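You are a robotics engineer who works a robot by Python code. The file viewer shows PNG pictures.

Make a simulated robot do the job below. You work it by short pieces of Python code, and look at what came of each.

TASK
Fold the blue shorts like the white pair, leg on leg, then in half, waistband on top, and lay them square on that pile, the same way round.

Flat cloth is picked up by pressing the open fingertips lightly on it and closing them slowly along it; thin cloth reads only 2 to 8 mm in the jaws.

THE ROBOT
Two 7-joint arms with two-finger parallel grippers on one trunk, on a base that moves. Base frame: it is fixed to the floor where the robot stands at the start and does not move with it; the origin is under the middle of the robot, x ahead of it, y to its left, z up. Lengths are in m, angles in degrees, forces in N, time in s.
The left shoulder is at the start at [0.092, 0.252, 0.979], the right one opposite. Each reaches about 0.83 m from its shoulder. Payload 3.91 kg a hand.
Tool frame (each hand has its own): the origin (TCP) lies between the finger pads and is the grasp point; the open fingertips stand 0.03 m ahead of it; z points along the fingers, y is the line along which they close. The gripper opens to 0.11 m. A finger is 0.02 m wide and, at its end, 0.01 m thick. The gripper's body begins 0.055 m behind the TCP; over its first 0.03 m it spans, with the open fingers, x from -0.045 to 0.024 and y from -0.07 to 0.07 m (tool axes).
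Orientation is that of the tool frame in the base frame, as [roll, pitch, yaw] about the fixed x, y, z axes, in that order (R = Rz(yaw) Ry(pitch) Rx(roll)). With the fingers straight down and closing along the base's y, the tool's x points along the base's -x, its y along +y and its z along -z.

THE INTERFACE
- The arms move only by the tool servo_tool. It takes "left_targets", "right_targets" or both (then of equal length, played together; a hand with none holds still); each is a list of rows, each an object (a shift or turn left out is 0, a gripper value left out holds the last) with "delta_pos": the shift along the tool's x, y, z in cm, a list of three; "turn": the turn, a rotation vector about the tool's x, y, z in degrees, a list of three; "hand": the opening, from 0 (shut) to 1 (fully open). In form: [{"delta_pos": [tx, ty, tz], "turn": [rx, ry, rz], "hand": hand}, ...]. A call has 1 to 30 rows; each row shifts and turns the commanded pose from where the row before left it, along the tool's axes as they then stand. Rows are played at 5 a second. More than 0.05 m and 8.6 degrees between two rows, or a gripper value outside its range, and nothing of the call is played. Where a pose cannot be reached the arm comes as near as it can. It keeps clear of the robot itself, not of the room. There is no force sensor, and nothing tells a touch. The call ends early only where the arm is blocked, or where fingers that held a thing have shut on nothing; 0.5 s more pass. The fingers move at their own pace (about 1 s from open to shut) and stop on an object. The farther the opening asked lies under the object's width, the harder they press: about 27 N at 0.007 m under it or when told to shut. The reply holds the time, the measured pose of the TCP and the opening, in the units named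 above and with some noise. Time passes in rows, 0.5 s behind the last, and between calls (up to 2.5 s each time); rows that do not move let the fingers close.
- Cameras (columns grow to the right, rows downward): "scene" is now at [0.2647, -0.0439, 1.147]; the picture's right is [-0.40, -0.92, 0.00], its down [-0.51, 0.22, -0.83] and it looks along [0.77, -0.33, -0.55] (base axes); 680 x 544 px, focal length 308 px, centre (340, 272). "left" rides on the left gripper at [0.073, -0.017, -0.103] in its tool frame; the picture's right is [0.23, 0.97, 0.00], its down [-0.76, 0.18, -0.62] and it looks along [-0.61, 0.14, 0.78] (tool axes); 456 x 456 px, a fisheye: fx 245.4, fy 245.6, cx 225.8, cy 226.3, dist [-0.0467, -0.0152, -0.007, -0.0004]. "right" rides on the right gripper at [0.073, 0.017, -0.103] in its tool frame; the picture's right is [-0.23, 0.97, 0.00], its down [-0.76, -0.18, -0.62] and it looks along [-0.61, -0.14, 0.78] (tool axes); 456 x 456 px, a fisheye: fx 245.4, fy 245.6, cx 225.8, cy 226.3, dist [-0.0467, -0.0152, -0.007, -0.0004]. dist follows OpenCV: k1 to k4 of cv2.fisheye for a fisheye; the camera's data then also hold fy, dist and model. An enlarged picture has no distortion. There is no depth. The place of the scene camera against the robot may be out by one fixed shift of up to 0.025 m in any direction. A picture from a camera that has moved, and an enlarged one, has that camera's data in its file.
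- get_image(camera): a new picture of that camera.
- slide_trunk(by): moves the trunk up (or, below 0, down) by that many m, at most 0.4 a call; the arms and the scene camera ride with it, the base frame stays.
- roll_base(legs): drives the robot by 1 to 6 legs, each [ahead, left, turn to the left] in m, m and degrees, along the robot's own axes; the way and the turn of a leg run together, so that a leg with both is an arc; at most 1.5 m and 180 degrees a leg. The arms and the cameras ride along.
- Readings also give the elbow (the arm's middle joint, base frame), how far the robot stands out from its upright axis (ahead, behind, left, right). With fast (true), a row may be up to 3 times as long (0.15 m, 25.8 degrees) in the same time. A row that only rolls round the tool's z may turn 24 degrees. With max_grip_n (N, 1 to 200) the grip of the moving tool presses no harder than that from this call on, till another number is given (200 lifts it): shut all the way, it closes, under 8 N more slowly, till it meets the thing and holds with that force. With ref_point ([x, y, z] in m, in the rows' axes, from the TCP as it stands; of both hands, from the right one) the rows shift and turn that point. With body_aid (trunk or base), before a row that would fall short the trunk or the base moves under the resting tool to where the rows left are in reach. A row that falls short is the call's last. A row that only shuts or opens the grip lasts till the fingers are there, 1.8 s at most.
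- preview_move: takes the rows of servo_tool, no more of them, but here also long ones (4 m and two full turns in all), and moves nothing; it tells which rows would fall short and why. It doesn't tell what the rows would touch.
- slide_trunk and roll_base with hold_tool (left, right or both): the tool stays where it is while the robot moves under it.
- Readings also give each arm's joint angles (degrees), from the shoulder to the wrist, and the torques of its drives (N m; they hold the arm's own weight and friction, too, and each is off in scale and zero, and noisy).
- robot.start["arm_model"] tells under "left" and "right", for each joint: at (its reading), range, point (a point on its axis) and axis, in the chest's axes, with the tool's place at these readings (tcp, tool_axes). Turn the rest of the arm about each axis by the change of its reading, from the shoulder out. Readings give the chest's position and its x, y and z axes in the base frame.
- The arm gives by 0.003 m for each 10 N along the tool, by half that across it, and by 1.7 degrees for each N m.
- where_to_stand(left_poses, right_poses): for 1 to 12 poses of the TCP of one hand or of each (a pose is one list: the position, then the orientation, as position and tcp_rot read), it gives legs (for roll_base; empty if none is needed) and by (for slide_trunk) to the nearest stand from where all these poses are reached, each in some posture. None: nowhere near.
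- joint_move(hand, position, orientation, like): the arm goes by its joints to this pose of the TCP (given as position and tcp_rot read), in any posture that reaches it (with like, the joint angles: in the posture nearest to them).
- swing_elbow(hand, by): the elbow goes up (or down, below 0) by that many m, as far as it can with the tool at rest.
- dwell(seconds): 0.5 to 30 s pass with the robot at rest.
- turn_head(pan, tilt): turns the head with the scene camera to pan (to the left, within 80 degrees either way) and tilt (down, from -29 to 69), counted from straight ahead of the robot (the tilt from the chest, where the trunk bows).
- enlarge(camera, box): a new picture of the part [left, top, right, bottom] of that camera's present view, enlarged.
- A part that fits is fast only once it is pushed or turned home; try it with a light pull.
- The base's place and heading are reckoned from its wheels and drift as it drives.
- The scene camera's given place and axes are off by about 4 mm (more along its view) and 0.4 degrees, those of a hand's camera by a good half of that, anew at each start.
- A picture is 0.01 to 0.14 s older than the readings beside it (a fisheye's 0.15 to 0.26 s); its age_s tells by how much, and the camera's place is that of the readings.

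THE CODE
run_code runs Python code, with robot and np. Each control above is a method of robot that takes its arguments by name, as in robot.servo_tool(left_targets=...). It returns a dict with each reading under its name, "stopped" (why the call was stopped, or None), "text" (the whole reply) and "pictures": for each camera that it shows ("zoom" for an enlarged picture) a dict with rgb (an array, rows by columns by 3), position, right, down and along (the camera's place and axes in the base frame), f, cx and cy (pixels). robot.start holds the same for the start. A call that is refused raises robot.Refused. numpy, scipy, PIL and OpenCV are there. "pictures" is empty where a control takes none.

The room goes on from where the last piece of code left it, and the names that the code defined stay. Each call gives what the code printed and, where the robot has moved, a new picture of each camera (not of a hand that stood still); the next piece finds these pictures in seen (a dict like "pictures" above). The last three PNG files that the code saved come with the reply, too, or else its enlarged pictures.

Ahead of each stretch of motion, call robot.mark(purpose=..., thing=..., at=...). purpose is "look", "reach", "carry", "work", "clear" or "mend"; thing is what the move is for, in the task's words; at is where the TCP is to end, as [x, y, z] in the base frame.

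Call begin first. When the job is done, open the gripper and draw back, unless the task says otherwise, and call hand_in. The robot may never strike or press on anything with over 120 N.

Request:
begin()

```text
The code runs in /workdir/runs/start0.
time: 0.0
left_position: [0.5383, 0.0578, 1.0295]
left_tcp_rot: [-179.5, 0.2, -179.9]
left_gripper_width: 0.1099
left_joint angles: [155.9, 15.5, -91.1, 76.0, 116.0, -102.4, 63.4]
left_joint torques: [18.17, 0.99, 6.74, -2.0, 0.15, -0.08, 0.08]
left_elbow: [0.3799, 0.312, 1.1381]
right_position: [0.408, -0.3399, 1.0652]
right_tcp_rot: [180.0, -0.3, 179.8]
right_gripper_width: 0.1099
right_joint angles: [28.2, 129.4, 35.2, 107.0, 134.5, -97.1, 35.7]
right_joint torques: [8.41, 9.11, 5.31, -5.24, 0.06, 0.01, -0.07]
right_elbow: [0.15, -0.4979, 1.1981]
trunk travel left (down, up): [-0.238, 0.277]
robot x, y, heading: [0.0004, -0.0026, 0.1]
stands out: [0.59, 0.32, 0.38, 0.58]
chest position: [0.0762, -0.0002, 0.9909]
chest axes: [[0.8, 0.0, -0.6], [0.0, 1.0, 0.0], [0.6, 0.0, 0.8]]
head pan, tilt: [-23.4, 33.5]
at 0 s; pictures: scene, right, left
```

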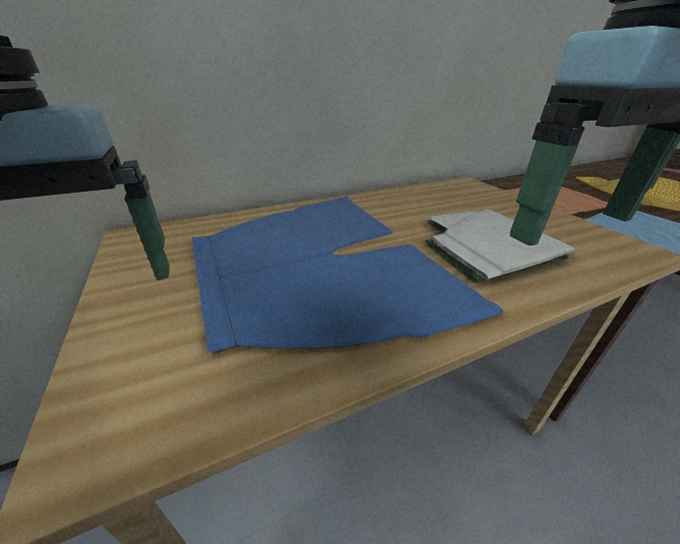

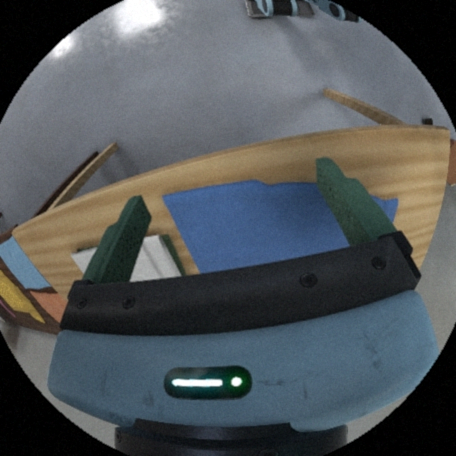

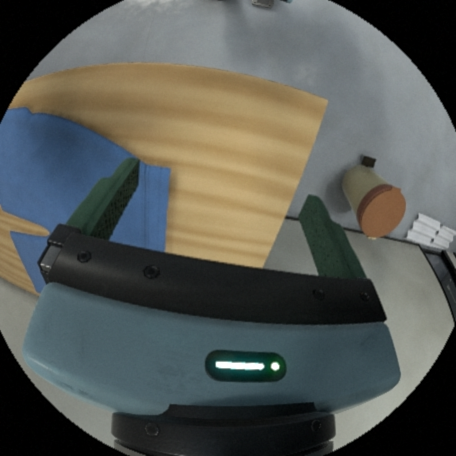

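```python
import json
print(robot.start.keys())
for k,v in robot.start['pictures'].items():
    print(k,{a:(b if a!='rgb' else b.shape) for a,b in v.items()})
print(robot.start['arm_model'])
z=robot.enlarge(camera='scene',box=[410,180,600,310])
print(z.keys()); print({a:(b if a!='rgb' else b.shape) for a,b in z['pictures']['zoom'].items()})
z2=robot.enlarge(camera='scene',box=[170,160,520,380])
```

```text
dict_keys(['stopped', 'text', 'time', 'left_position', 'left_tcp_rot', 'left_gripper_width', 'left_joint angles', 'left_joint torques', 'left_elbow', 'right_position', 'right_tcp_rot', 'right_gripper_width', 'right_joint angles', 'right_joint torques', 'right_elbow', 'trunk travel left (down, up)', 'robot x, y, heading', 'stands out', 'chest position', 'chest axes', 'head pan, tilt', 'pictures', 'arm_model'])
scene {'position': array([ 0.2647, -0.0439,  1.147 ]), 'right': array([-0.3966, -0.918 ,  0.    ]), 'down': array([-0.5063,  0.2187, -0.8342]), 'along': array([ 0.7658, -0.3309, -0.5515]), 'f': 307.8, 'cx': 340.0, 'cy': 272.0, 'age_s': 0.114, 'rgb': (544, 680, 3)}
right {'position': array([ 0.3354, -0.3227,  1.1686]), 'right': array([ 2.309e-01,  9.730e-01, -5.000e-04]), 'down': array([ 0.7634, -0.1808,  0.6202]), 'along': array([ 0.6033, -0.1436, -0.7845]), 'f': 245.4, 'cx': 225.8, 'cy': 226.3, 'fy': 245.6, 'dist': array([-0.0467, -0.0152, -0.007 , -0.0004]), 'model': 'fisheye', 'age_s': 0.17, 'rgb': (456, 456, 3)}
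left {'position': array([0.4652, 0.0413, 1.1322]), 'right': array([-0.2297,  0.9732, -0.0083]), 'down': array([0.7591, 0.1845, 0.6244]), 'along': array([ 0.6092,  0.137 , -0.7811]), 'f': 245.4, 'cx': 225.8, 'cy': 226.3, 'fy': 245.6, 'dist': array([-0.0467, -0.0152, -0.007 , -0.0004]), 'model': 'fisheye', 'age_s': 0.172, 'rgb': (456, 456, 3)}
{'left': {'at': [155.89, 15.48, -91.05, 76.01, 115.98, -102.41, 63.38], 'range': [[-66.0, 170.0], [-23.0, 147.0], [-147.0, 147.0], [2.0, 144.0], [-164.0, 164.0], [-115.0, 115.0], [-172.0, 172.0]], 'point': [[0.02, 0.182, 0.0], [0.02, 0.252, 0.0], [0.0593, 0.2787, 0.0878], [0.1548, 0.3119, 0.2998], [0.1867, 0.2411, 0.3671], [0.2321, 0.0593, 0.4594], [0.2652, 0.0589, 0.4155]], 'axis': [[0.0, -1.0, 0.0], [-0.9128, 0.0, 0.4085], [-0.3937, -0.267, -0.8796], [0.9106, 0.0177, -0.4129], [-0.2172, 0.8704, -0.4418], [-0.715, -0.45, -0.535], [-0.6023, 0.008, 0.7982]], 'slides': [False, False, False, False, False, False, False], 'tcp': [0.3465, 0.0578, 0.3078], 'tool_axes': [[-0.7982, -0.0022, -0.6023], [0.003, 1.0, -0.0077], [0.6023, -0.008, -0.7982]]}, 'right': {'at': [28.24, 129.44, 35.22, 107.0, 134.48, -97.11, 35.74], 'range': [[-66.0, 170.0], [-23.0, 147.0], [-147.0, 147.0], [2.0, 144.0], [-164.0, 164.0], [-115.0, 115.0], [-172.0, 172.0]], 'point': [[0.02, -0.182, 0.0], [0.02, -0.252, 0.0], [-0.01, -0.3291, 0.0559], [-0.0648, -0.498, 0.2096], [-0.0124, -0.4603, 0.2896], [0.1076, -0.34, 0.4111], [0.1404, -0.34, 0.3669]], 'axis': [[0.0, -1.0, 0.0], [-0.881, 0.0, -0.4732], [-0.3006, -0.7723, 0.5596], [-0.8066, 0.519, 0.283], [0.5746, 0.5762, 0.5812], [0.4662, -0.8142, 0.3461], [0.5963, 0.0002, -0.8027]], 'slides': [False, False, False, False, False, False, False], 'tcp': [0.2209, -0.3399, 0.2585], 'tool_axes': [[-0.8027, 0.0042, -0.5963], [0.0032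, 1.0, 0.0027], [0.5963, 0.0002, -0.8027]]}}
dict_keys(['stopped', 'text', '3.58 times; it has an f, cx and cy of its own', 'pictures'])
{'position': array([ 0.2647, -0.0439,  1.147 ]), 'right': array([-0.3966, -0.918 ,  0.    ]), 'down': array([-0.5063,  0.2187, -0.8342]), 'along': array([ 0.7658, -0.3309, -0.5515]), 'f': 1101.5, 'cx': -250.5, 'cy': 368.6, 'age_s': 0.114, 'rgb': (544, 680, 3)}
at 0 s; pictures: 002_zoom.png, 003_zoom.png
```

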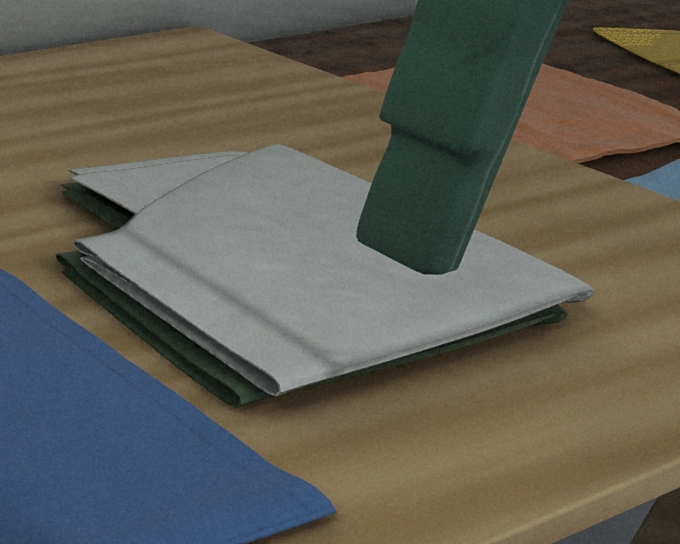

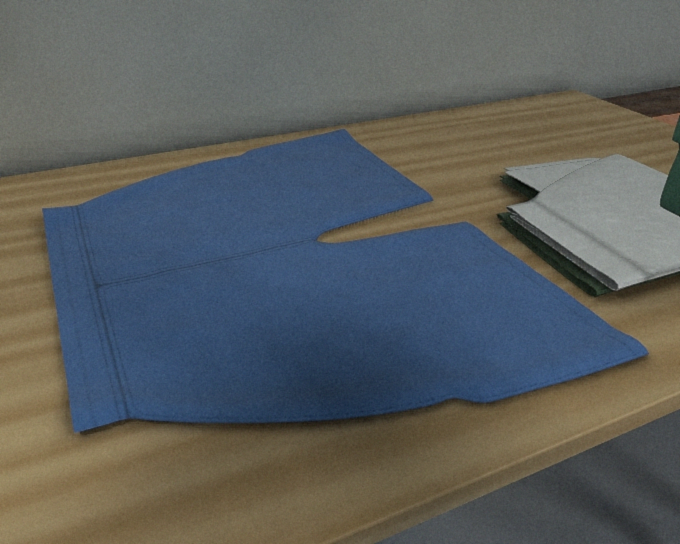

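```python
import cv2
from PIL import Image, ImageDraw
from scipy.spatial.transform import Rotation as Rot
def ray(c,u,v):
    if c.get('model')=='fisheye':
        K=np.array([[c['f'],0,c['cx']],[0,c['fy'],c['cy']],[0,0,1.]])
        xd=(u-c['cx'])/c['f']; yd=(v-c['cy'])/c['fy']; td=np.hypot(xd,yd); k=c['dist']; t=td
        for i in range(30):
            t=td/(1+k[0]*t**2+k[1]*t**4+k[2]*t**6+k[3]*t**8)
        d=np.array([xd/td*np.sin(t),yd/td*np.sin(t),np.cos(t)])
    else:
        d=np.array([(u-c['cx'])/c['f'],(v-c['cy'])/c['f'],1.])
    r=d[0]*np.array(c['right'])+d[1]*np.array(c['down'])+d[2]*np.array(c['along'])
    return r/np.linalg.norm(r)
def hit(c,u,v,z):
    r=ray(c,u,v); p=np.array(c['position']); return p+r*(z-p[2])/r[2]
def proj(c,P):
    P=np.asarray(P,float); d=P-np.array(c['position'])
    x=d@np.array(c['right']); y=d@np.array(c['down']); z=d@np.array(c['along'])
    if c.get('model')=='fisheye':
        r=np.hypot(x,y)+1e-12; t=np.arctan2(r,z); k=c['dist']
        td=t*(1+k[0]*t**2+k[1]*t**4+k[2]*t**6+k[3]*t**8)
        return np.stack([c['cx']+c['f']*td*x/r,c['cy']+c['fy']*td*y/r],-1)
    z=np.where(z<1e-3,1e-3,z)
    return np.stack([c['cx']+c['f']*x/z,c['cy']+c['f']*y/z],-1)
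def tri(obs):
    A=np.zeros((3,3));b=np.zeros(3)
    for c,u,v in obs:
        r=ray(c,u,v);M=np.eye(3)-np.outer(r,r);A+=M;b+=M@np.array(c['position'])
    P=np.linalg.solve(A,b)
    return P,[np.round(proj(c,P)-[u,v],1) for c,u,v in obs]
def ortho(c,z,xr=(0.3,1.1),yr=(-0.85,0.35),s=1000,grid=True):
    # picture: up = +x, left = +y
    xs=np.arange(xr[1],xr[0],-1/s); ys=np.arange(yr[1],yr[0],-1/s)
    X,Y=np.meshgrid(xs,ys,indexing='ij'); P=np.stack([X,Y,np.full_like(X,z)],-1)
    uv=proj(c,P).astype(np.float32)
    im=cv2.remap(np.ascontiguousarray(c['rgb']).astype(np.uint8),uv[...,0],uv[...,1],cv2.INTER_CUBIC)
    if grid:
        ov=im.copy()
        for x in np.arange(np.ceil(xr[0]*20)/20,xr[1],0.05):
            r=int(round((xr[1]-x)*s)); cv2.line(ov,(0,r),(im.shape[1],r),(255,255,0),1)
        for y in np.arange(np.ceil(yr[0]*20)/20,yr[1],0.05):
            q=int(round((yr[1]-y)*s)); cv2.line(ov,(q,0),(q,im.shape[0]),(255,255,0),1)
        im=cv2.addWeighted(im,0.8,ov,0.2,0)
        for x in np.arange(np.ceil(xr[0]*10)/10,xr[1],0.1):
            r=int(round((xr[1]-x)*s)); cv2.putText(im,'%.1f'%x,(2,r-2),0,0.45,(255,255,255),1)
        for y in np.arange(np.ceil(yr[0]*10)/10,yr[1],0.1):
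            q=int(round((yr[1]-y)*s)); cv2.putText(im,'%.1f'%y,(q+2,12),0,0.45,(255,255,255),1)
    return im
def save(im,n): Image.fromarray(im.astype(np.uint8)).save(n)
S0=robot.start['pictures']
for n in ['left','right']:
    save(cv2.resize(S0[n]['rgb'],None,fx=2.5,fy=2.5,interpolation=cv2.INTER_CUBIC),n+'_big.png')
save(cv2.resize(S0['scene']['rgb'],None,fx=2,fy=2,interpolation=cv2.INTER_CUBIC),'scene_big.png')
```

```text
at 0 s; pictures: left_big.png, right_big.png, scene_big.png
```

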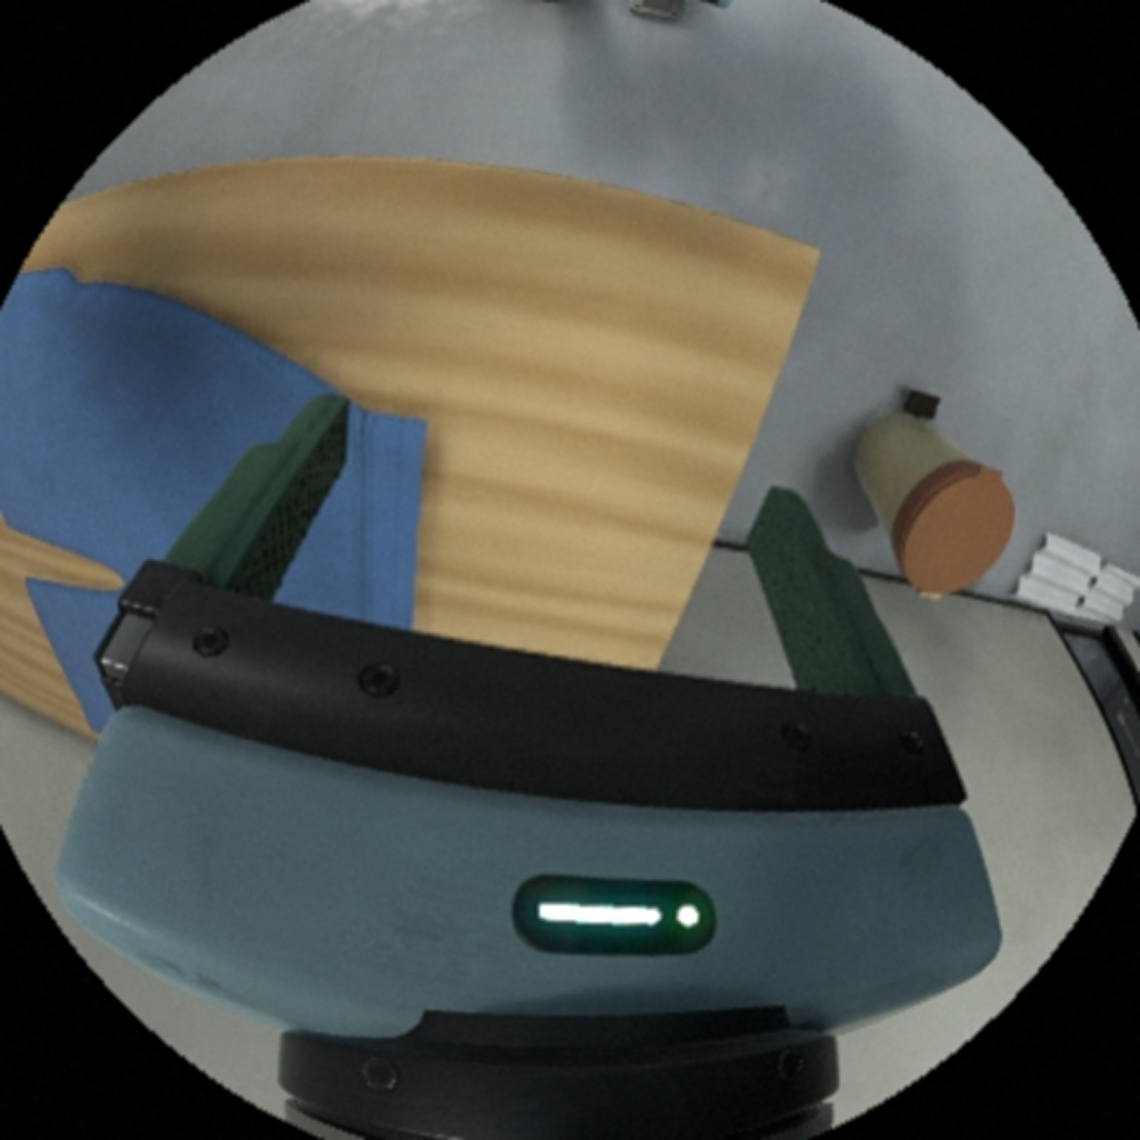

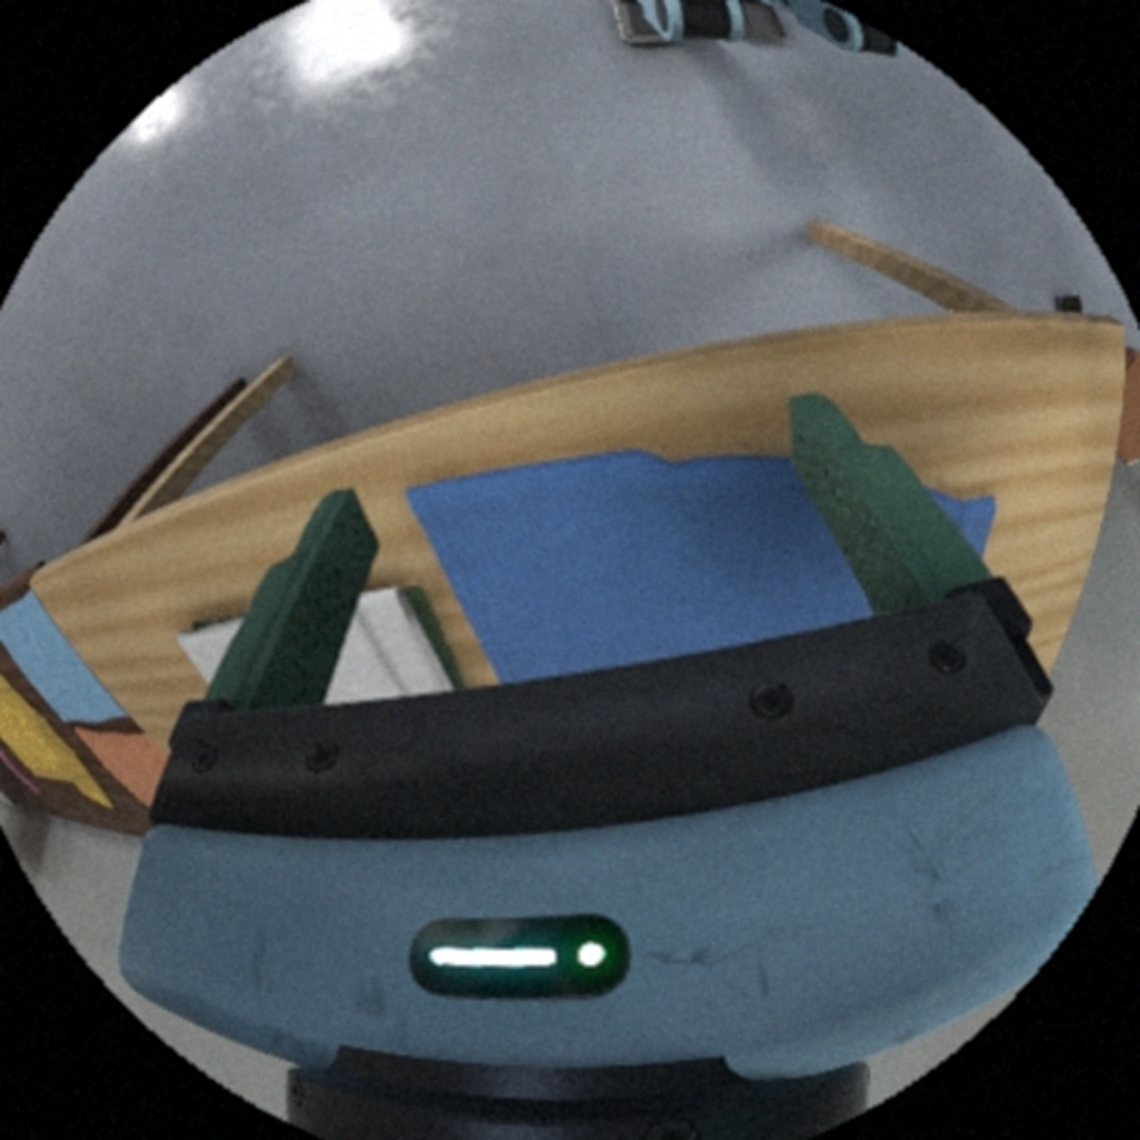

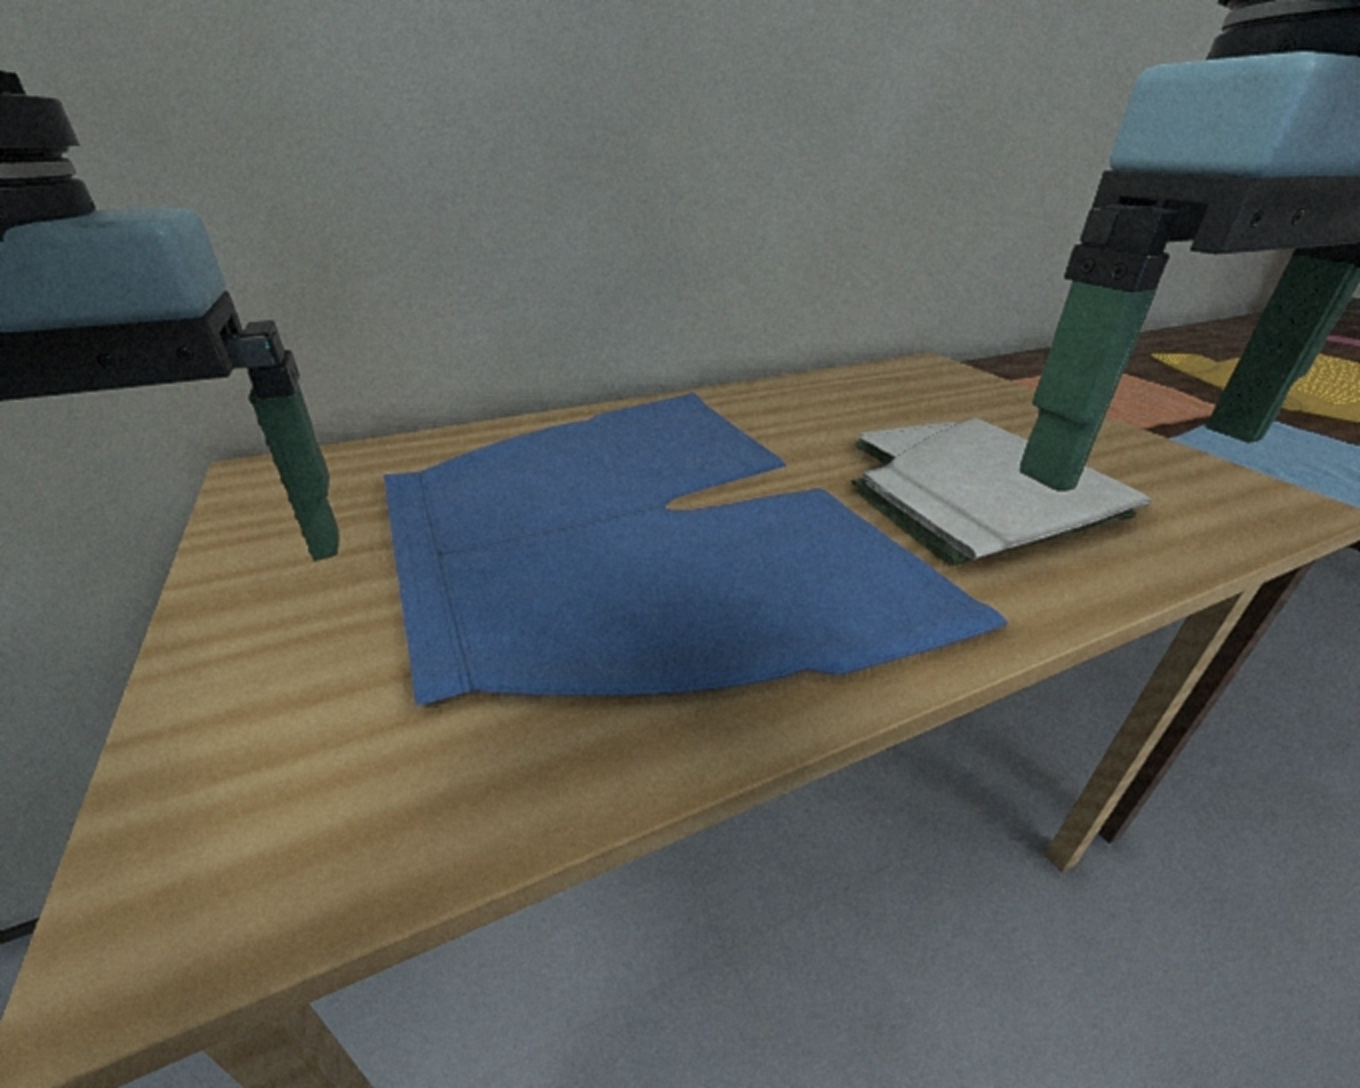

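```python
L,R,S=S0['left'],S0['right'],S0['scene']
def b(c,u,v,k): return (c,(u+.5)/k-.5,(v+.5)/k-.5)
pts={'waist near':[b(L,427,421,2.5),b(R,996,497,2.5),b(S,417,704,2)],
'notch':[b(L,80,283,2.5),b(R,674,462,2.5),b(S,808,670,2)],
'table near-left':[b(L,820,252,2.5),b(R,1124,325,2.5)],
'hem near':[b(R,406,490,2.5),b(S,1007,623,2)],
'crotch':[b(L,124,583,2.5),b(S,665,507,2)],
'far inner hem':[b(L,25,577,2.5),b(S,785,464,2)],
'white near waist':[b(R,396,588,2.5),b(S,976,557,2)],
'white near fold':[b(R,178,634,2.5),b(S,1150,500,2)],
}
for k,o in pts.items():
    P,e=tri(o); print(k,P.round(4),e)
    if len(o)==3: P,e=tri(o[:2]); print('   hands only',P.round(4),e)
```

```text
waist near [6.343e-01 1.000e-04 7.960e-01] [array([ 5.3, -0.3]), array([1.1, 0.1]), array([ 7.2, -3. ])]
   hands only [ 0.6323 -0.007   0.8002] [array([ 0.5, -1.1]), array([-0.1,  0.8])]
notch [ 0.5551 -0.2923  0.79  ] [array([ 3.9, -1.7]), array([1.9, 0.9]), array([ 5.5, -3.5])]
   hands only [ 0.5527 -0.2965  0.7962] [array([ 0.8, -1.6]), array([-0.1,  1.8])]
table near-left [0.4684 0.1934 0.787 ] [array([ 1.1, -1.2]), array([-0.2,  0.8])]
hem near [ 0.5444 -0.4993  0.7674] [array([0.8, 1.3]), array([1.4, 1.2])]
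crotch [ 0.8106 -0.2637  0.8164] [array([ 2.2, -2.5]), array([ 1. , -3.5])]
far inner hem [ 0.8497 -0.4392  0.816 ] [array([ 1.4, -2. ]), array([ 0.7, -2.8])]
white near waist [ 0.6288 -0.5419  0.7773] [array([0.6, 1.1]), array([0.9, 1. ])]
white near fold [ 0.6329 -0.8242  0.7801] [array([0.8, 1.3]), array([1.6, 1.1])]
at 0 s; pictures: none, as the robot has not moved
```

```python
def RotM(rpy): return Rot.from_euler('xyz',rpy,degrees=True).as_matrix()
def tipbox(p,rpy,w):
    Rm=RotM(rpy); out=[]
    for s in (-1,1):
        out.append(np.array([p+Rm@np.array([x,s*(w/2+y),0.03]) for x,y in ((-.01,0),(.01,0),(.01,.01),(-.01,.01))]))
    return out
st=robot.start
ims=[]
for box in ([130,220,200,290],[490,190,560,260],[590,160,660,230]):
    z=robot.enlarge(camera='scene',box=box)['pictures']['zoom']; im=z['rgb'].copy()
    for h in ('left','right'):
        for q in tipbox(np.array(st[h+'_position']),st[h+'_tcp_rot'],0.11):
            uv=proj(z,q); 
            if np.abs(uv).max()<3000:
                cv2.polylines(im,[uv.round().astype(np.int32)],True,(255,0,0),1); print(box,h,uv.round())
    ims.append((z,im)); print(im.shape,z['f'])
save(np.hstack([i[1] for i in ims]),'tips.png')
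```

```text
[130, 220, 200, 290] left [[388. 312.]
 [385. 398.]
 [482. 378.]
 [480. 294.]]
[130, 220, 200, 290] left [[-780.  540.]
 [-861.  654.]
 [-994.  681.]
 [-903.  564.]]
(544, 680, 3) 2391.9
[490, 190, 560, 260] left [[-2409.   545.]
 [-2413.   631.]
 [-2316.   611.]
 [-2318.   527.]]
[490, 190, 560, 260] right [[1023.  143.]
 [1208.  202.]
 [1259.  189.]
 [1074.  131.]]
[490, 190, 560, 260] right [[385. 295.]
 [556. 372.]
 [487. 390.]
 [318. 311.]]
(544, 680, 3) 2391.9
[590, 160, 660, 230] right [[246. 377.]
 [430. 435.]
 [481. 422.]
 [297. 365.]]
[590, 160, 660, 230] right [[-392.  528.]
 [-221.  605.]
 [-290.  623.]
 [-459.  544.]]
(544, 680, 3) 2391.9
at 0 s; pictures: none, as the robot has not moved
```

View /workdir/runs/start0/tips.png

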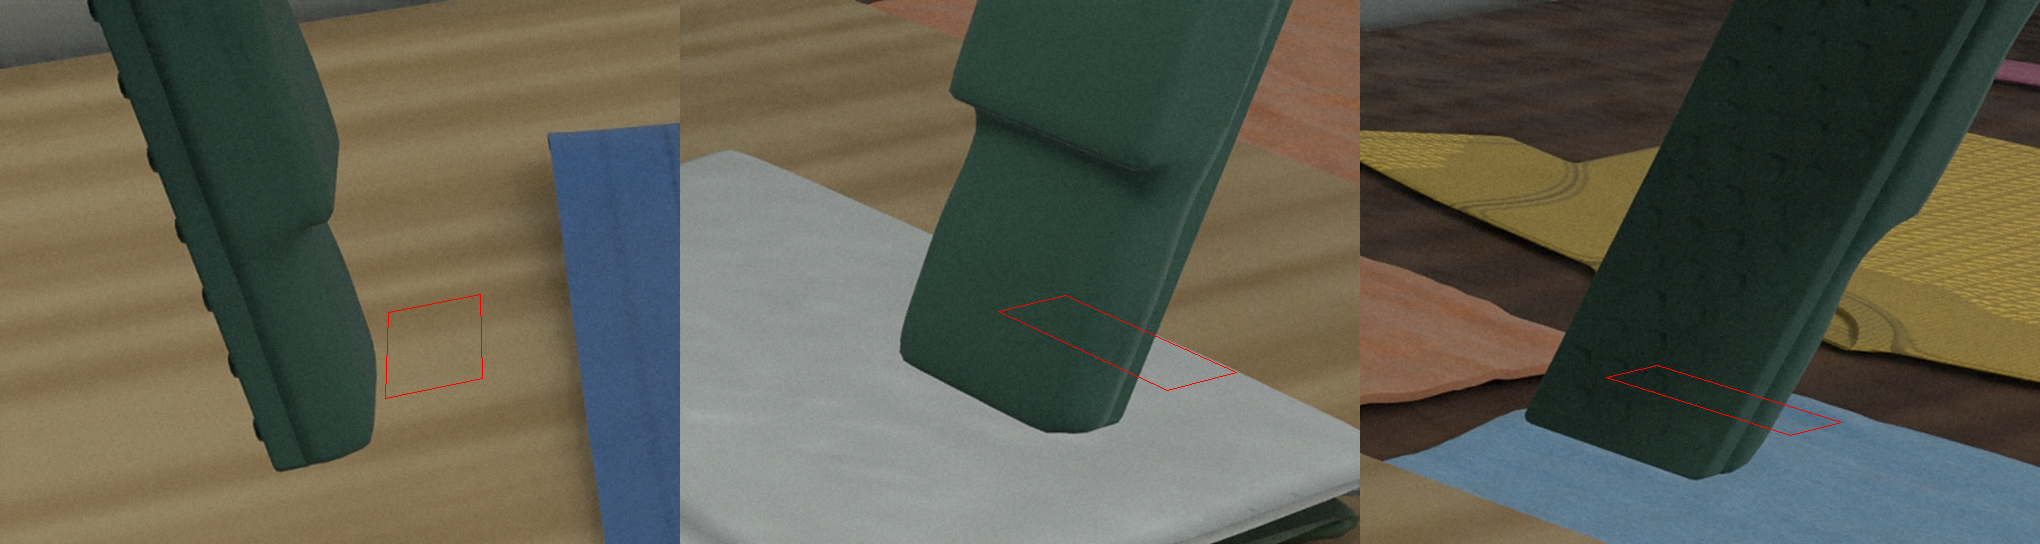

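```python
from scipy.optimize import least_squares
Lt=tipbox(np.array(st['left_position']),st['left_tcp_rot'],0.11); Rt=tipbox(np.array(st['right_position']),st['right_tcp_rot'],0.11)
zc=[i[0] for i in ims]
def findpt(zi,uv):
    best=None
    for q in Lt+Rt:
        for P in q:
            e=np.linalg.norm(proj(zc[zi],P)-uv)
            if best is None or e<best[0]: best=(e,P)
    return best[1]
corr=[(0,(385,398),(276,470)),(0,(482,378),(374,446)),(1,(318,311),(219,357)),(1,(556,372),(441,423)),(2,(246,377),(165,420)),(2,(430,435),(336,480))]
corr=[(zi,findpt(zi,np.array(p)),np.array(o,float)) for zi,p,o in corr]
def adj(c,sh,rv):
    d=dict(c); Rm=Rot.from_rotvec(rv).as_matrix()
    d['position']=np.array(c['position'])+sh
    for k in ('right','down','along'): d[k]=Rm@np.array(c[k])
    return d
names=list(pts.keys())
def res(x):
    r=[]
    adjs={'S':(x[0:3],x[3:6]),'L':(x[6:9],x[9:12]),'R':(x[12:15],x[15:18])}
    r+=list(x[0:3]/0.015)+list(x[3:6]/np.radians(0.35))+list(x[6:9]/0.003)+list(x[9:12]/np.radians(0.4))+list(x[12:15]/0.003)+list(x[15:18]/np.radians(0.4))
    for zi,P,o in corr: r+=list((proj(adj(zc[zi],*adjs['S']),P)-o)/20)
    for i,n in enumerate(names):
        P=x[19+3*i:22+3*i]
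        for c,u,v in pts[n]:
            k='S' if c is S else 'L' if c is L else 'R'
            r+=list((proj(adj(c,*adjs[k]),P)-[u,v])/0.6)
        if n.startswith('white'): r.append((P[2]-x[18]-0.022)/0.008)
        elif n.startswith('table'): r.append((P[2]-x[18])/0.001)
        else: r.append((P[2]-x[18]-0.005)/0.002)
    return np.array(r)
x0=np.concatenate([np.zeros(18),[0.79]]+[tri(pts[n])[0] for n in names])
sol=least_squares(res,x0); x=sol.x
print(sol.cost, 'S',x[0:3].round(4),np.degrees(x[3:6]).round(2),'L',x[6:9].round(4),np.degrees(x[9:12]).round(2),'R',x[12:15].round(4),np.degrees(x[15:18]).round(2),'table',x[18])
cov=np.linalg.inv(sol.jac.T@sol.jac); print('sd',np.sqrt(np.diag(cov))[[0,1,2,18]])
for i,n in enumerate(names): print(n,x[19+3*i:22+3*i].round(4))
print(sol.fun.round(1))
SH,RV=x[0:3].copy(),x[3:6].copy(); ZT=x[18]
def fixS(c): return adj(c,SH,RV)
save(ortho(fixS(S),ZT+0.005,xr=(0.4,1.2),yr=(-1.1,0.3)),'ortho.png')
```

```text
6.7435894542499355 S [ 0.0002 -0.0116  0.0041] [-0.06 -0.01 -0.22] L [-0.0011  0.0025  0.0001] [ 0.44  0.06 -0.03] R [ 0.0021  0.0008 -0.0001] [ 0.13 -0.08  0.02] table 0.7894099325153857
sd [0.00148059 0.0018912  0.00151288 0.00468821]
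waist near [ 0.6353 -0.0027  0.7968]
notch [ 0.5534 -0.294   0.7932]
table near-left [0.4692 0.1971 0.7891]
hem near [ 0.5299 -0.486   0.7944]
crotch [ 0.84   -0.2875  0.7944]
far inner hem [ 0.8799 -0.4739  0.7946]
white near waist [ 0.6066 -0.5236  0.8064]
white near fold [ 0.6062 -0.7786  0.8132]
[ 0.  -0.8  0.3 -0.2 -0.  -0.6 -0.4  0.8  0.   1.1  0.1 -0.1  0.7  0.3
 -0.   0.3 -0.2  0.  -0.4 -0.7 -0.3 -0.6 -0.2  0.5  0.4  0.4 -0.4  0.2
  0.   0.2  0.1  1.  -0.4 -0.5  0.3  0.8  1.2  0.1 -0.8 -0.1 -0.2 -0.3
 -0.9 -0.6  0.  -0.4  0.5  0.7 -0.3  0.  -0.   0.  -0.  -0.   0.2 -0.2
  0.1 -0.3 -0.  -0.1  0.2  0.1  0.2  0.1  0.1 -0.   0.1 -0.1 -0.6  0.2
  0.4  0.2  0.4  0.2]
at 0 s; pictures: ortho.png
```

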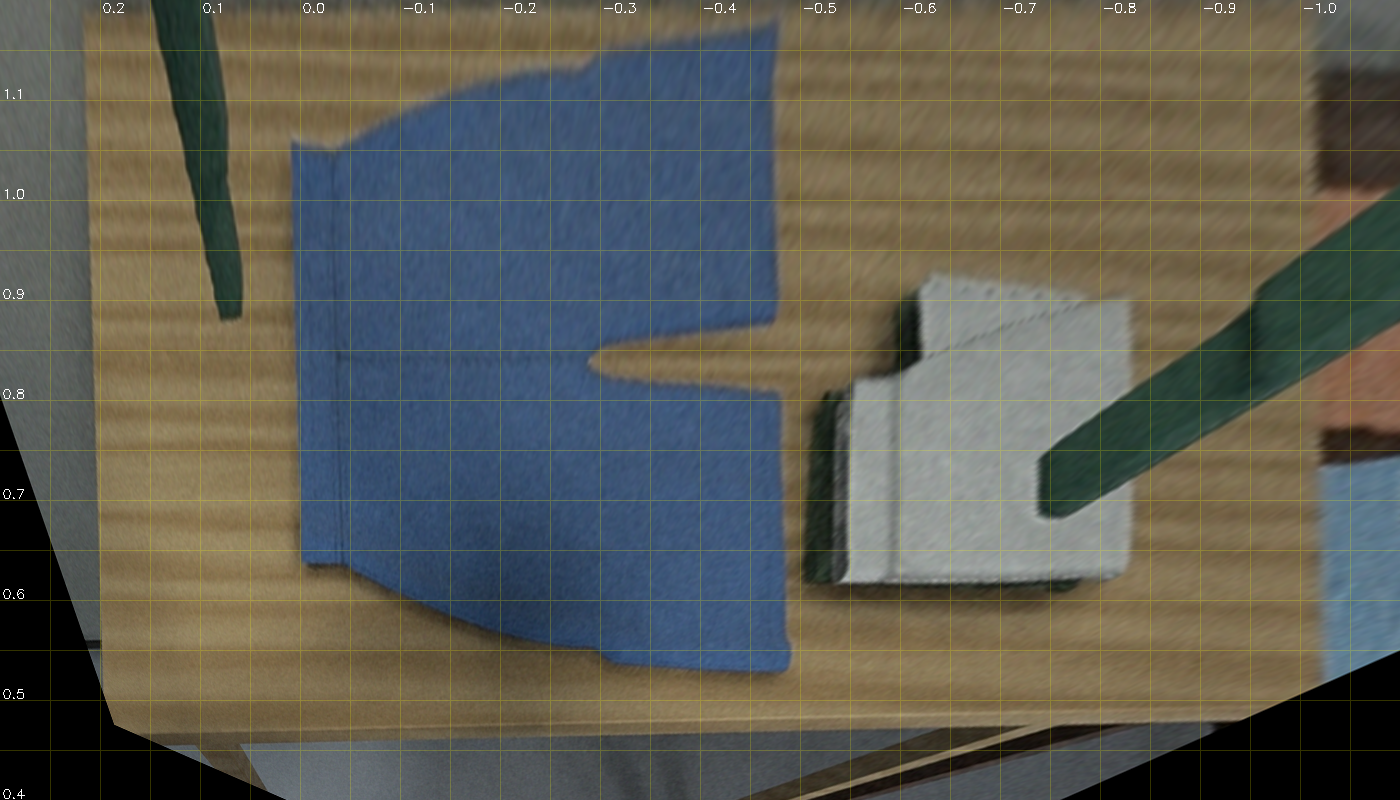

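```python
XL=(x[6:9].copy(),x[9:12].copy()); XR=(x[12:15].copy(),x[15:18].copy())
Sx=fixS(S); Lx=adj(L,*XL); Rx=adj(R,*XR)
print('right leg foot',hit(Sx,532,434,0).round(3),hit(Rx,293/2.5,362/2.5,0).round(3),' other table leg',hit(Sx,554,419,0).round(3))
print('left leg foot',hit(Rx,815/2.5,232/2.5,0).round(3))
for z in (0,0.1,0.2,0.3):
    print(z,'base bits',hit(Rx,625/2.5,42/2.5,z).round(3),hit(Rx,785/2.5,38/2.5,z).round(3),hit(Rx,895/2.5,52/2.5,z).round(3),hit(Lx,640/2.5,12/2.5,z).round(3),hit(Lx,680/2.5,16/2.5,z).round(3))
zz=robot.enlarge(camera='right',box=[230,0,380,60])
zz=robot.enlarge(camera='left',box=[180,0,330,50])
for xx in (0.85,0.95,1.05,1.15):
    r=robot.where_to_stand(left_poses=[[xx-0.11,-0.02,0.83,180,0,-90]],right_poses=[[xx,-0.465,0.83,180,0,90]]); print(xx,r['text'])
```

```text
right leg foot [ 0.555 -0.975  0.   ] [ 0.566 -0.968  0.   ]  other table leg [ 0.562 -1.107  0.   ]
left leg foot [0.541 0.138 0.   ]
0 base bits [ 0.093 -0.149  0.   ] [0.09  0.171 0.   ] [0.08  0.444 0.   ] [0.101 0.094 0.   ] [0.084 0.164 0.   ]
0.1 base bits [ 0.114 -0.164  0.1  ] [0.111 0.128 0.1  ] [0.102 0.378 0.1  ] [0.133 0.09  0.1  ] [0.118 0.154 0.1  ]
0.2 base bits [ 0.135 -0.179  0.2  ] [0.132 0.086 0.2  ] [0.124 0.313 0.2  ] [0.165 0.085 0.2  ] [0.151 0.143 0.2  ]
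0.3 base bits [ 0.156 -0.194  0.3  ] [0.154 0.044 0.3  ] [0.146 0.247 0.3  ] [0.197 0.081 0.3  ] [0.185 0.132 0.3  ]
0.85 legs: [[0.3, -0.15, 0.0]]
by: 0.0
0.95 legs: [[0.375, -0.15, 0.0]]
by: 0.0
1.05 legs: [[0.45, -0.225, 0.0], [0.0, 0.0, 15.0]]
by: 0.2
1.15 legs: None
by: None
at 0 s; pictures: scene, 007_zoom.png, 008_zoom.png
```

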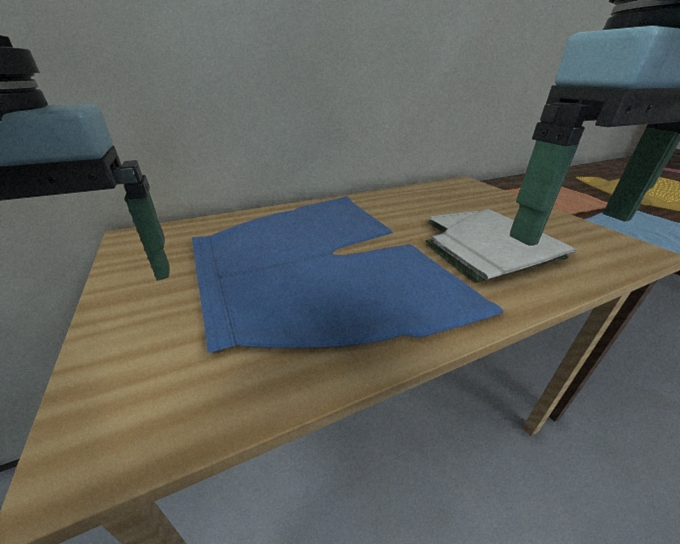

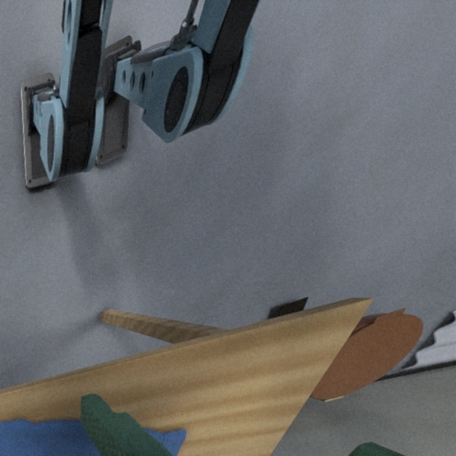

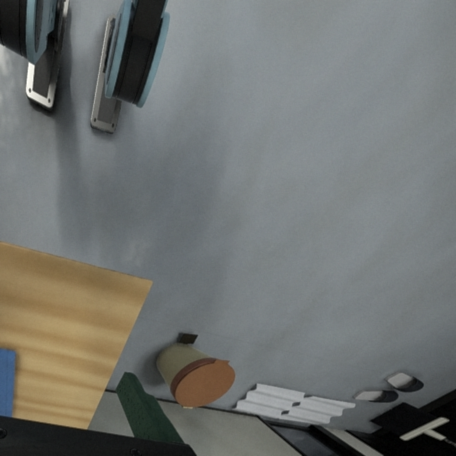

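```python
AM=robot.start['arm_model']
def fk(h,q):
    m=AM[h]; Rm=np.eye(3); t=np.zeros(3); P=[]
    for i in range(7):
        a=np.array(m['axis'][i]); a=a/np.linalg.norm(a); p=np.array(m['point'][i])
        P.append(Rm@p+t)
        Ri=Rot.from_rotvec(a*np.radians(q[i]-m['at'][i])).as_matrix()
        t=t+Rm@(p-Ri@p); Rm=Rm@Ri
    return Rm@np.array(m['tcp'])+t, Rm@np.array(m['tool_axes']).T, P
CH=np.array(st['chest position']); CA=np.array(st['chest axes']).T
p,Rm,P=fk('left',st['left_joint angles']); print(CH+CA@p,(CA@Rm).round(2))
def ik(h,pos,Rt_,q0,base=(0,0,0),ch=None,ca=None):
    ch=CH if ch is None else ch; ca=CA if ca is None else ca
    pc=ca.T@(np.array(pos)-np.array(base)-ch); Rc=ca.T@Rt_
    rg=np.array(AM[h]['range']); q0=np.clip(q0,rg[:,0]+2.1,rg[:,1]-2.1)
    def f(q):
        p,Rm,_=fk(h,q); return np.concatenate([(p-pc)*1000,Rot.from_matrix(Rm@Rc.T).as_rotvec()*300,(q-q0)*0.01])
    s=least_squares(f,q0,bounds=(rg[:,0]+2,rg[:,1]-2),max_nfev=60)
    el=ch+ca@fk(h,s.x)[2][3]+np.array(base)
    return s.x,np.linalg.norm(s.fun[:6]),el
def ori(yaw,tx=0,ty=0):
    # fingers down; yaw=0: camera toward robot, closing along y. tx>0: fingers point to +x; ty>0: fingers point to +y
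    return (Rot.from_euler('x',ty,degrees=True)*Rot.from_euler('y',-tx,degrees=True)*Rot.from_euler('z',yaw,degrees=True)).as_matrix()@np.diag([-1.,1,-1])
print(ori(0,30).round(2),ori(0,0,30).round(2))
for h,y,x0_ in (('left',-0.02,0.65),('right',-0.465,0.545)):
  for yaw in (90,-90):
    q=np.array(st[h+'_joint angles'])
    for xx,tx,bx in ((x0_,0,0.0),(x0_,0,0.2),(0.8,0,0.25),(0.9,0,0.25),(0.95,0,0.25),(0.9,-20,0.3),(0.95,-20,0.3),(1.0,0,0.3)):
        q1,e,el=ik(h,[xx,y,0.82],ori(yaw,tx),q,base=(bx,-0.24,0)); print(h,yaw,xx,tx,bx,q1.round(),round(e,1),el.round(2))
```

```text
[0.53821772 0.05784594 1.02912612] [[-1.   -0.    0.  ]
 [-0.    1.   -0.01]
 [-0.   -0.01 -1.  ]]
[[-0.87  0.    0.5 ]
 [ 0.    1.    0.  ]
 [-0.5   0.   -0.87]] [[-1.    0.    0.  ]
 [ 0.    0.87  0.5 ]
 [ 0.    0.5  -0.87]]
left 90 0.65 0 0.0 [ 140.   29. -109.   70.  105.  -83.  128.] 0.0 [0.39 0.15 1.04]
left 90 0.65 0 0.2 [ 146.   51. -107.  123.   99.  -82.  159.] 0.0 [0.51 0.25 1.05]
left 90 0.8 0 0.25 [ 145.   41. -110.   99.  102.  -81.  145.] 0.0 [0.6  0.21 1.05]
left 90 0.9 0 0.25 [ 140.   29. -109.   70.  105.  -83.  128.] 0.0 [0.64 0.15 1.04]
left 90 0.95 0 0.25 [ 136.   19. -107.   48.  106.  -86.  117.] 0.0 [0.66 0.09 1.02]
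left 90 0.9 -20 0.3 [ 140.   26. -112.   64.  119.  -98.  125.] 0.0 [0.7  0.13 1.04]
left 90 0.95 -20 0.3 [ 134.   15. -107.   39.  114. -105.  113.] 0.0 [0.72 0.07 1.01]
left 90 1.0 0 0.3 [ 136.   19. -107.   48.  106.  -86.  117.] 0.0 [0.71 0.09 1.02]
left -90 0.65 0 0.0 [135.  30. -99.  70.  99. -88. -51.] 0.0 [0.39 0.15 1.02]
left -90 0.65 0 0.2 [139.  52. -99. 123.  97. -87. -20.] 0.0 [0.51 0.26 1.02]
left -90 0.8 0 0.25 [138.  43. -99.  99.  97. -87. -34.] 0.0 [0.6  0.22 1.02]
left -90 0.9 0 0.25 [135.  30. -99.  70.  99. -88. -51.] 0.0 [0.64 0.15 1.02]
left -90 0.95 0 0.25 [ 134.   20. -100.   48.  100.  -89.  -62.] 0.0 [0.66 0.1  1.01]
left -90 0.9 -20 0.3 [ 131.   28.  -95.   64.  107. -105.  -52.] 0.0 [0.7  0.14 1.  ]
left -90 0.95 -20 0.3 [ 131.   15.  -98.   39.  106. -108.  -66.] 0.0 [0.72 0.07 1.  ]
left -90 1.0 0 0.3 [ 134.   20. -100.   48.  100.  -89.  -62.] 0.0 [0.71 0.1  1.01]
right 90 0.545 0 0.0 [-20. 144.  49. 101. 114. -67. -40.] 0.0 [ 0.34 -0.67  1.12]
right 90 0.545 0 0.2 [ -9. 129.  49. 142. 104. -68. -12.] 8.4 [ 0.47 -0.74  1.12]
right 90 0.8 0 0.25 [-20. 145.  48.  99. 115. -67. -41.] 0.0 [ 0.59 -0.67  1.12]
right 90 0.9 0 0.25 [-50. 145.  90.  76.  92. -90. -49.] 19.2 [ 0.63 -0.66  1.  ]
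right 90 0.95 0 0.25 [-50. 145.  90.  72.  91. -87. -53.] 54.4 [ 0.63 -0.66  0.99]
right 90 0.9 -20 0.3 [ -51.  145.   90.   75.  104. -104.  -48.] 29.5 [ 0.68 -0.66  0.99]
right 90 0.95 -20 0.3 [ -51.  145.   90.   71.  103. -101.  -52.] 65.6 [ 0.68 -0.66  0.99]
right 90 1.0 0 0.3 [-50. 145.  90.  72.  91. -87. -53.] 54.4 [ 0.68 -0.66  0.99]
right -90 0.545 0 0.0 [-19. 145.  47. 101. 116. -66. 140.] 0.0 [ 0.34 -0.67  1.12]
right -90 0.545 0 0.2 [  8. 145.  27. 142. 115. -47. 159.] 8.6 [ 0.45 -0.67  1.21]
right -90 0.8 0 0.25 [-20. 145.  48. 100. 115. -67. 139.] 0.0 [ 0.59 -0.66  1.12]
right -90 0.9 0 0.25 [-50. 145.  90.  76.  92. -90. 131.] 19.1 [ 0.63 -0.66  1.  ]
right -90 0.95 0 0.25 [-50. 145.  90.  72.  91. -87. 127.] 54.3 [ 0.63 -0.66  0.99]
right -90 0.9 -20 0.3 [ -51.  145.   90.   75.  104. -104.  132.] 29.4 [ 0.68 -0.66  0.99]
right -90 0.95 -20 0.3 [ -51.  145.   90.   71.  103. -101.  128.] 65.5 [ 0.68 -0.66  0.99]
right -90 1.0 0 0.3 [-50. 145.  90.  72.  91. -87. 127.] 54.3 [ 0.68 -0.66  0.99]
at 0 s; pictures: none, as the robot has not moved
```

```python
robot.mark(purpose='reach',thing='blue shorts',at=[0.55,-0.465,0.90])
r=robot.roll_base(legs=[[0.0,-0.21,0.0]]); print(r['text'])
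r=robot.turn_head(pan=0,tilt=40); print(r['text'])
last=r
```

```text
time: 2.8
left_position: [0.5394, -0.1536, 1.0294]
left_tcp_rot: [-179.6, 0.2, 179.8]
left_gripper_width: 0.1099
left_joint angles: [155.9, 15.5, -91.0, 76.0, 116.0, -102.4, 63.4]
left_joint torques: [18.12, 1.28, 6.74, -1.93, 0.11, -0.08, 0.08]
left_elbow: [0.3828, 0.1022, 1.1382]
right_position: [0.4071, -0.5507, 1.0652]
right_tcp_rot: [-180.0, -0.3, 179.4]
right_gripper_width: 0.1099
right_joint angles: [28.2, 129.4, 35.2, 107.0, 134.5, -97.1, 35.7]
right_joint torques: [8.4, 9.46, 5.28, -5.26, 0.02, 0.0, -0.09]
right_elbow: [0.1481, -0.7069, 1.1978]
trunk travel left (down, up): [-0.238, 0.277]
robot x, y, heading: [-0.001, -0.2071, -0.3]
stands out: [0.59, 0.32, 0.38, 0.58]
chest position: [0.0771, -0.2087, 0.9911]
chest axes: [[0.8, -0.0045, -0.6], [0.0058, 1.0, 0.0002], [0.6, -0.0037, 0.8]]
head pan, tilt: [-23.4, 33.5]
time: 4.1
left_position: [0.5394, -0.1536, 1.0294]
left_tcp_rot: [-179.5, 0.2, 179.8]
left_gripper_width: 0.1099
left_joint angles: [155.9, 15.5, -91.1, 76.0, 116.0, -102.4, 63.4]
left_joint torques: [18.04, 1.08, 6.74, -2.23, 0.15, -0.02, 0.05]
left_elbow: [0.3831, 0.101, 1.1381]
right_position: [0.4071, -0.5506, 1.0652]
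right_tcp_rot: [-180.0, -0.3, 179.4]
right_gripper_width: 0.1099
right_joint angles: [28.2, 129.4, 35.2, 107.0, 134.5, -97.1, 35.7]
right_joint torques: [8.39, 9.41, 5.06, -4.99, 0.03, -0.01, -0.07]
right_elbow: [0.1481, -0.7069, 1.1978]
trunk travel left (down, up): [-0.238, 0.277]
robot x, y, heading: [-0.001, -0.2072, -0.3]
stands out: [0.59, 0.32, 0.38, 0.58]
chest position: [0.0771, -0.2087, 0.9911]
chest axes: [[0.8, -0.0046, -0.6], [0.0058, 1.0, 0.0], [0.6, -0.0035, 0.8]]
head pan, tilt: [0.0, 40.0]
at 4 s; pictures: scene, right, left
```

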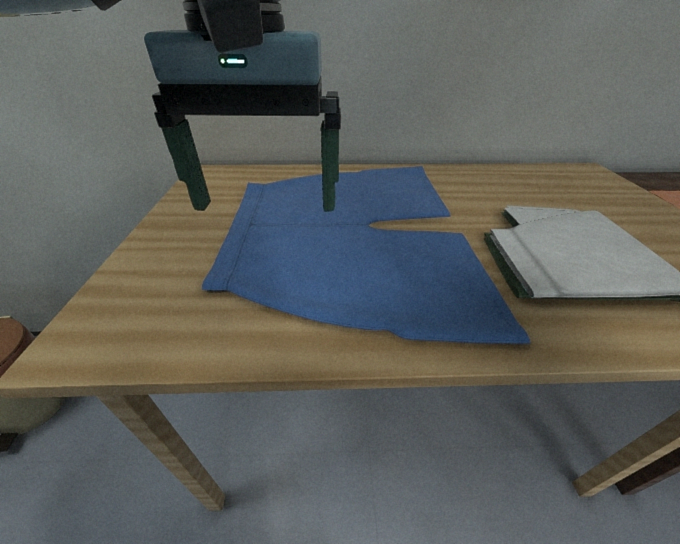

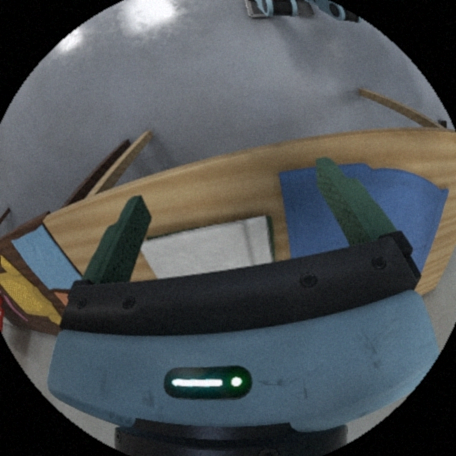

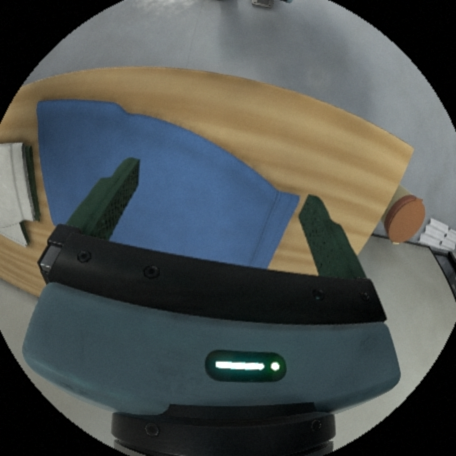

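```python
S1=dict(seen)
def zoom(cam,box):
    return robot.enlarge(camera=cam,box=[int(round(v)) for v in box])['pictures']['zoom']
def zoomat(cam,P,half=40,c=None):
    c=seen[cam] if c is None else c
    uv=proj(fixS(c) if cam=='scene' else c,P); H,W=c['rgb'].shape[:2]
    hw=half*W/H
    u=np.clip(uv[0],hw,W-hw); v=np.clip(uv[1],half,H-half)
    return zoom(cam,[u-hw,v-half,u+hw,v+half])
Z={}
for n,P in (('w',[0.635,-0.003,0.795]),('h',[0.53,-0.486,0.795])):
    for cam in ('scene','left','right'):
        Z[n,cam]=zoomat(cam,P,38 if cam!='scene' else 45)
    save(np.hstack([Z[n,cam]['rgb'][:456] if cam!='scene' else Z[n,cam]['rgb'][:456] for cam in ('scene','left','right')]),'c_%s.png'%n)
Z['pile']=zoom('scene',[470,170,680,338]); save(Z['pile']['rgb'],'pile.png')
```

```text
at 4 s; pictures: c_w.png, c_h.png, pile.png
```

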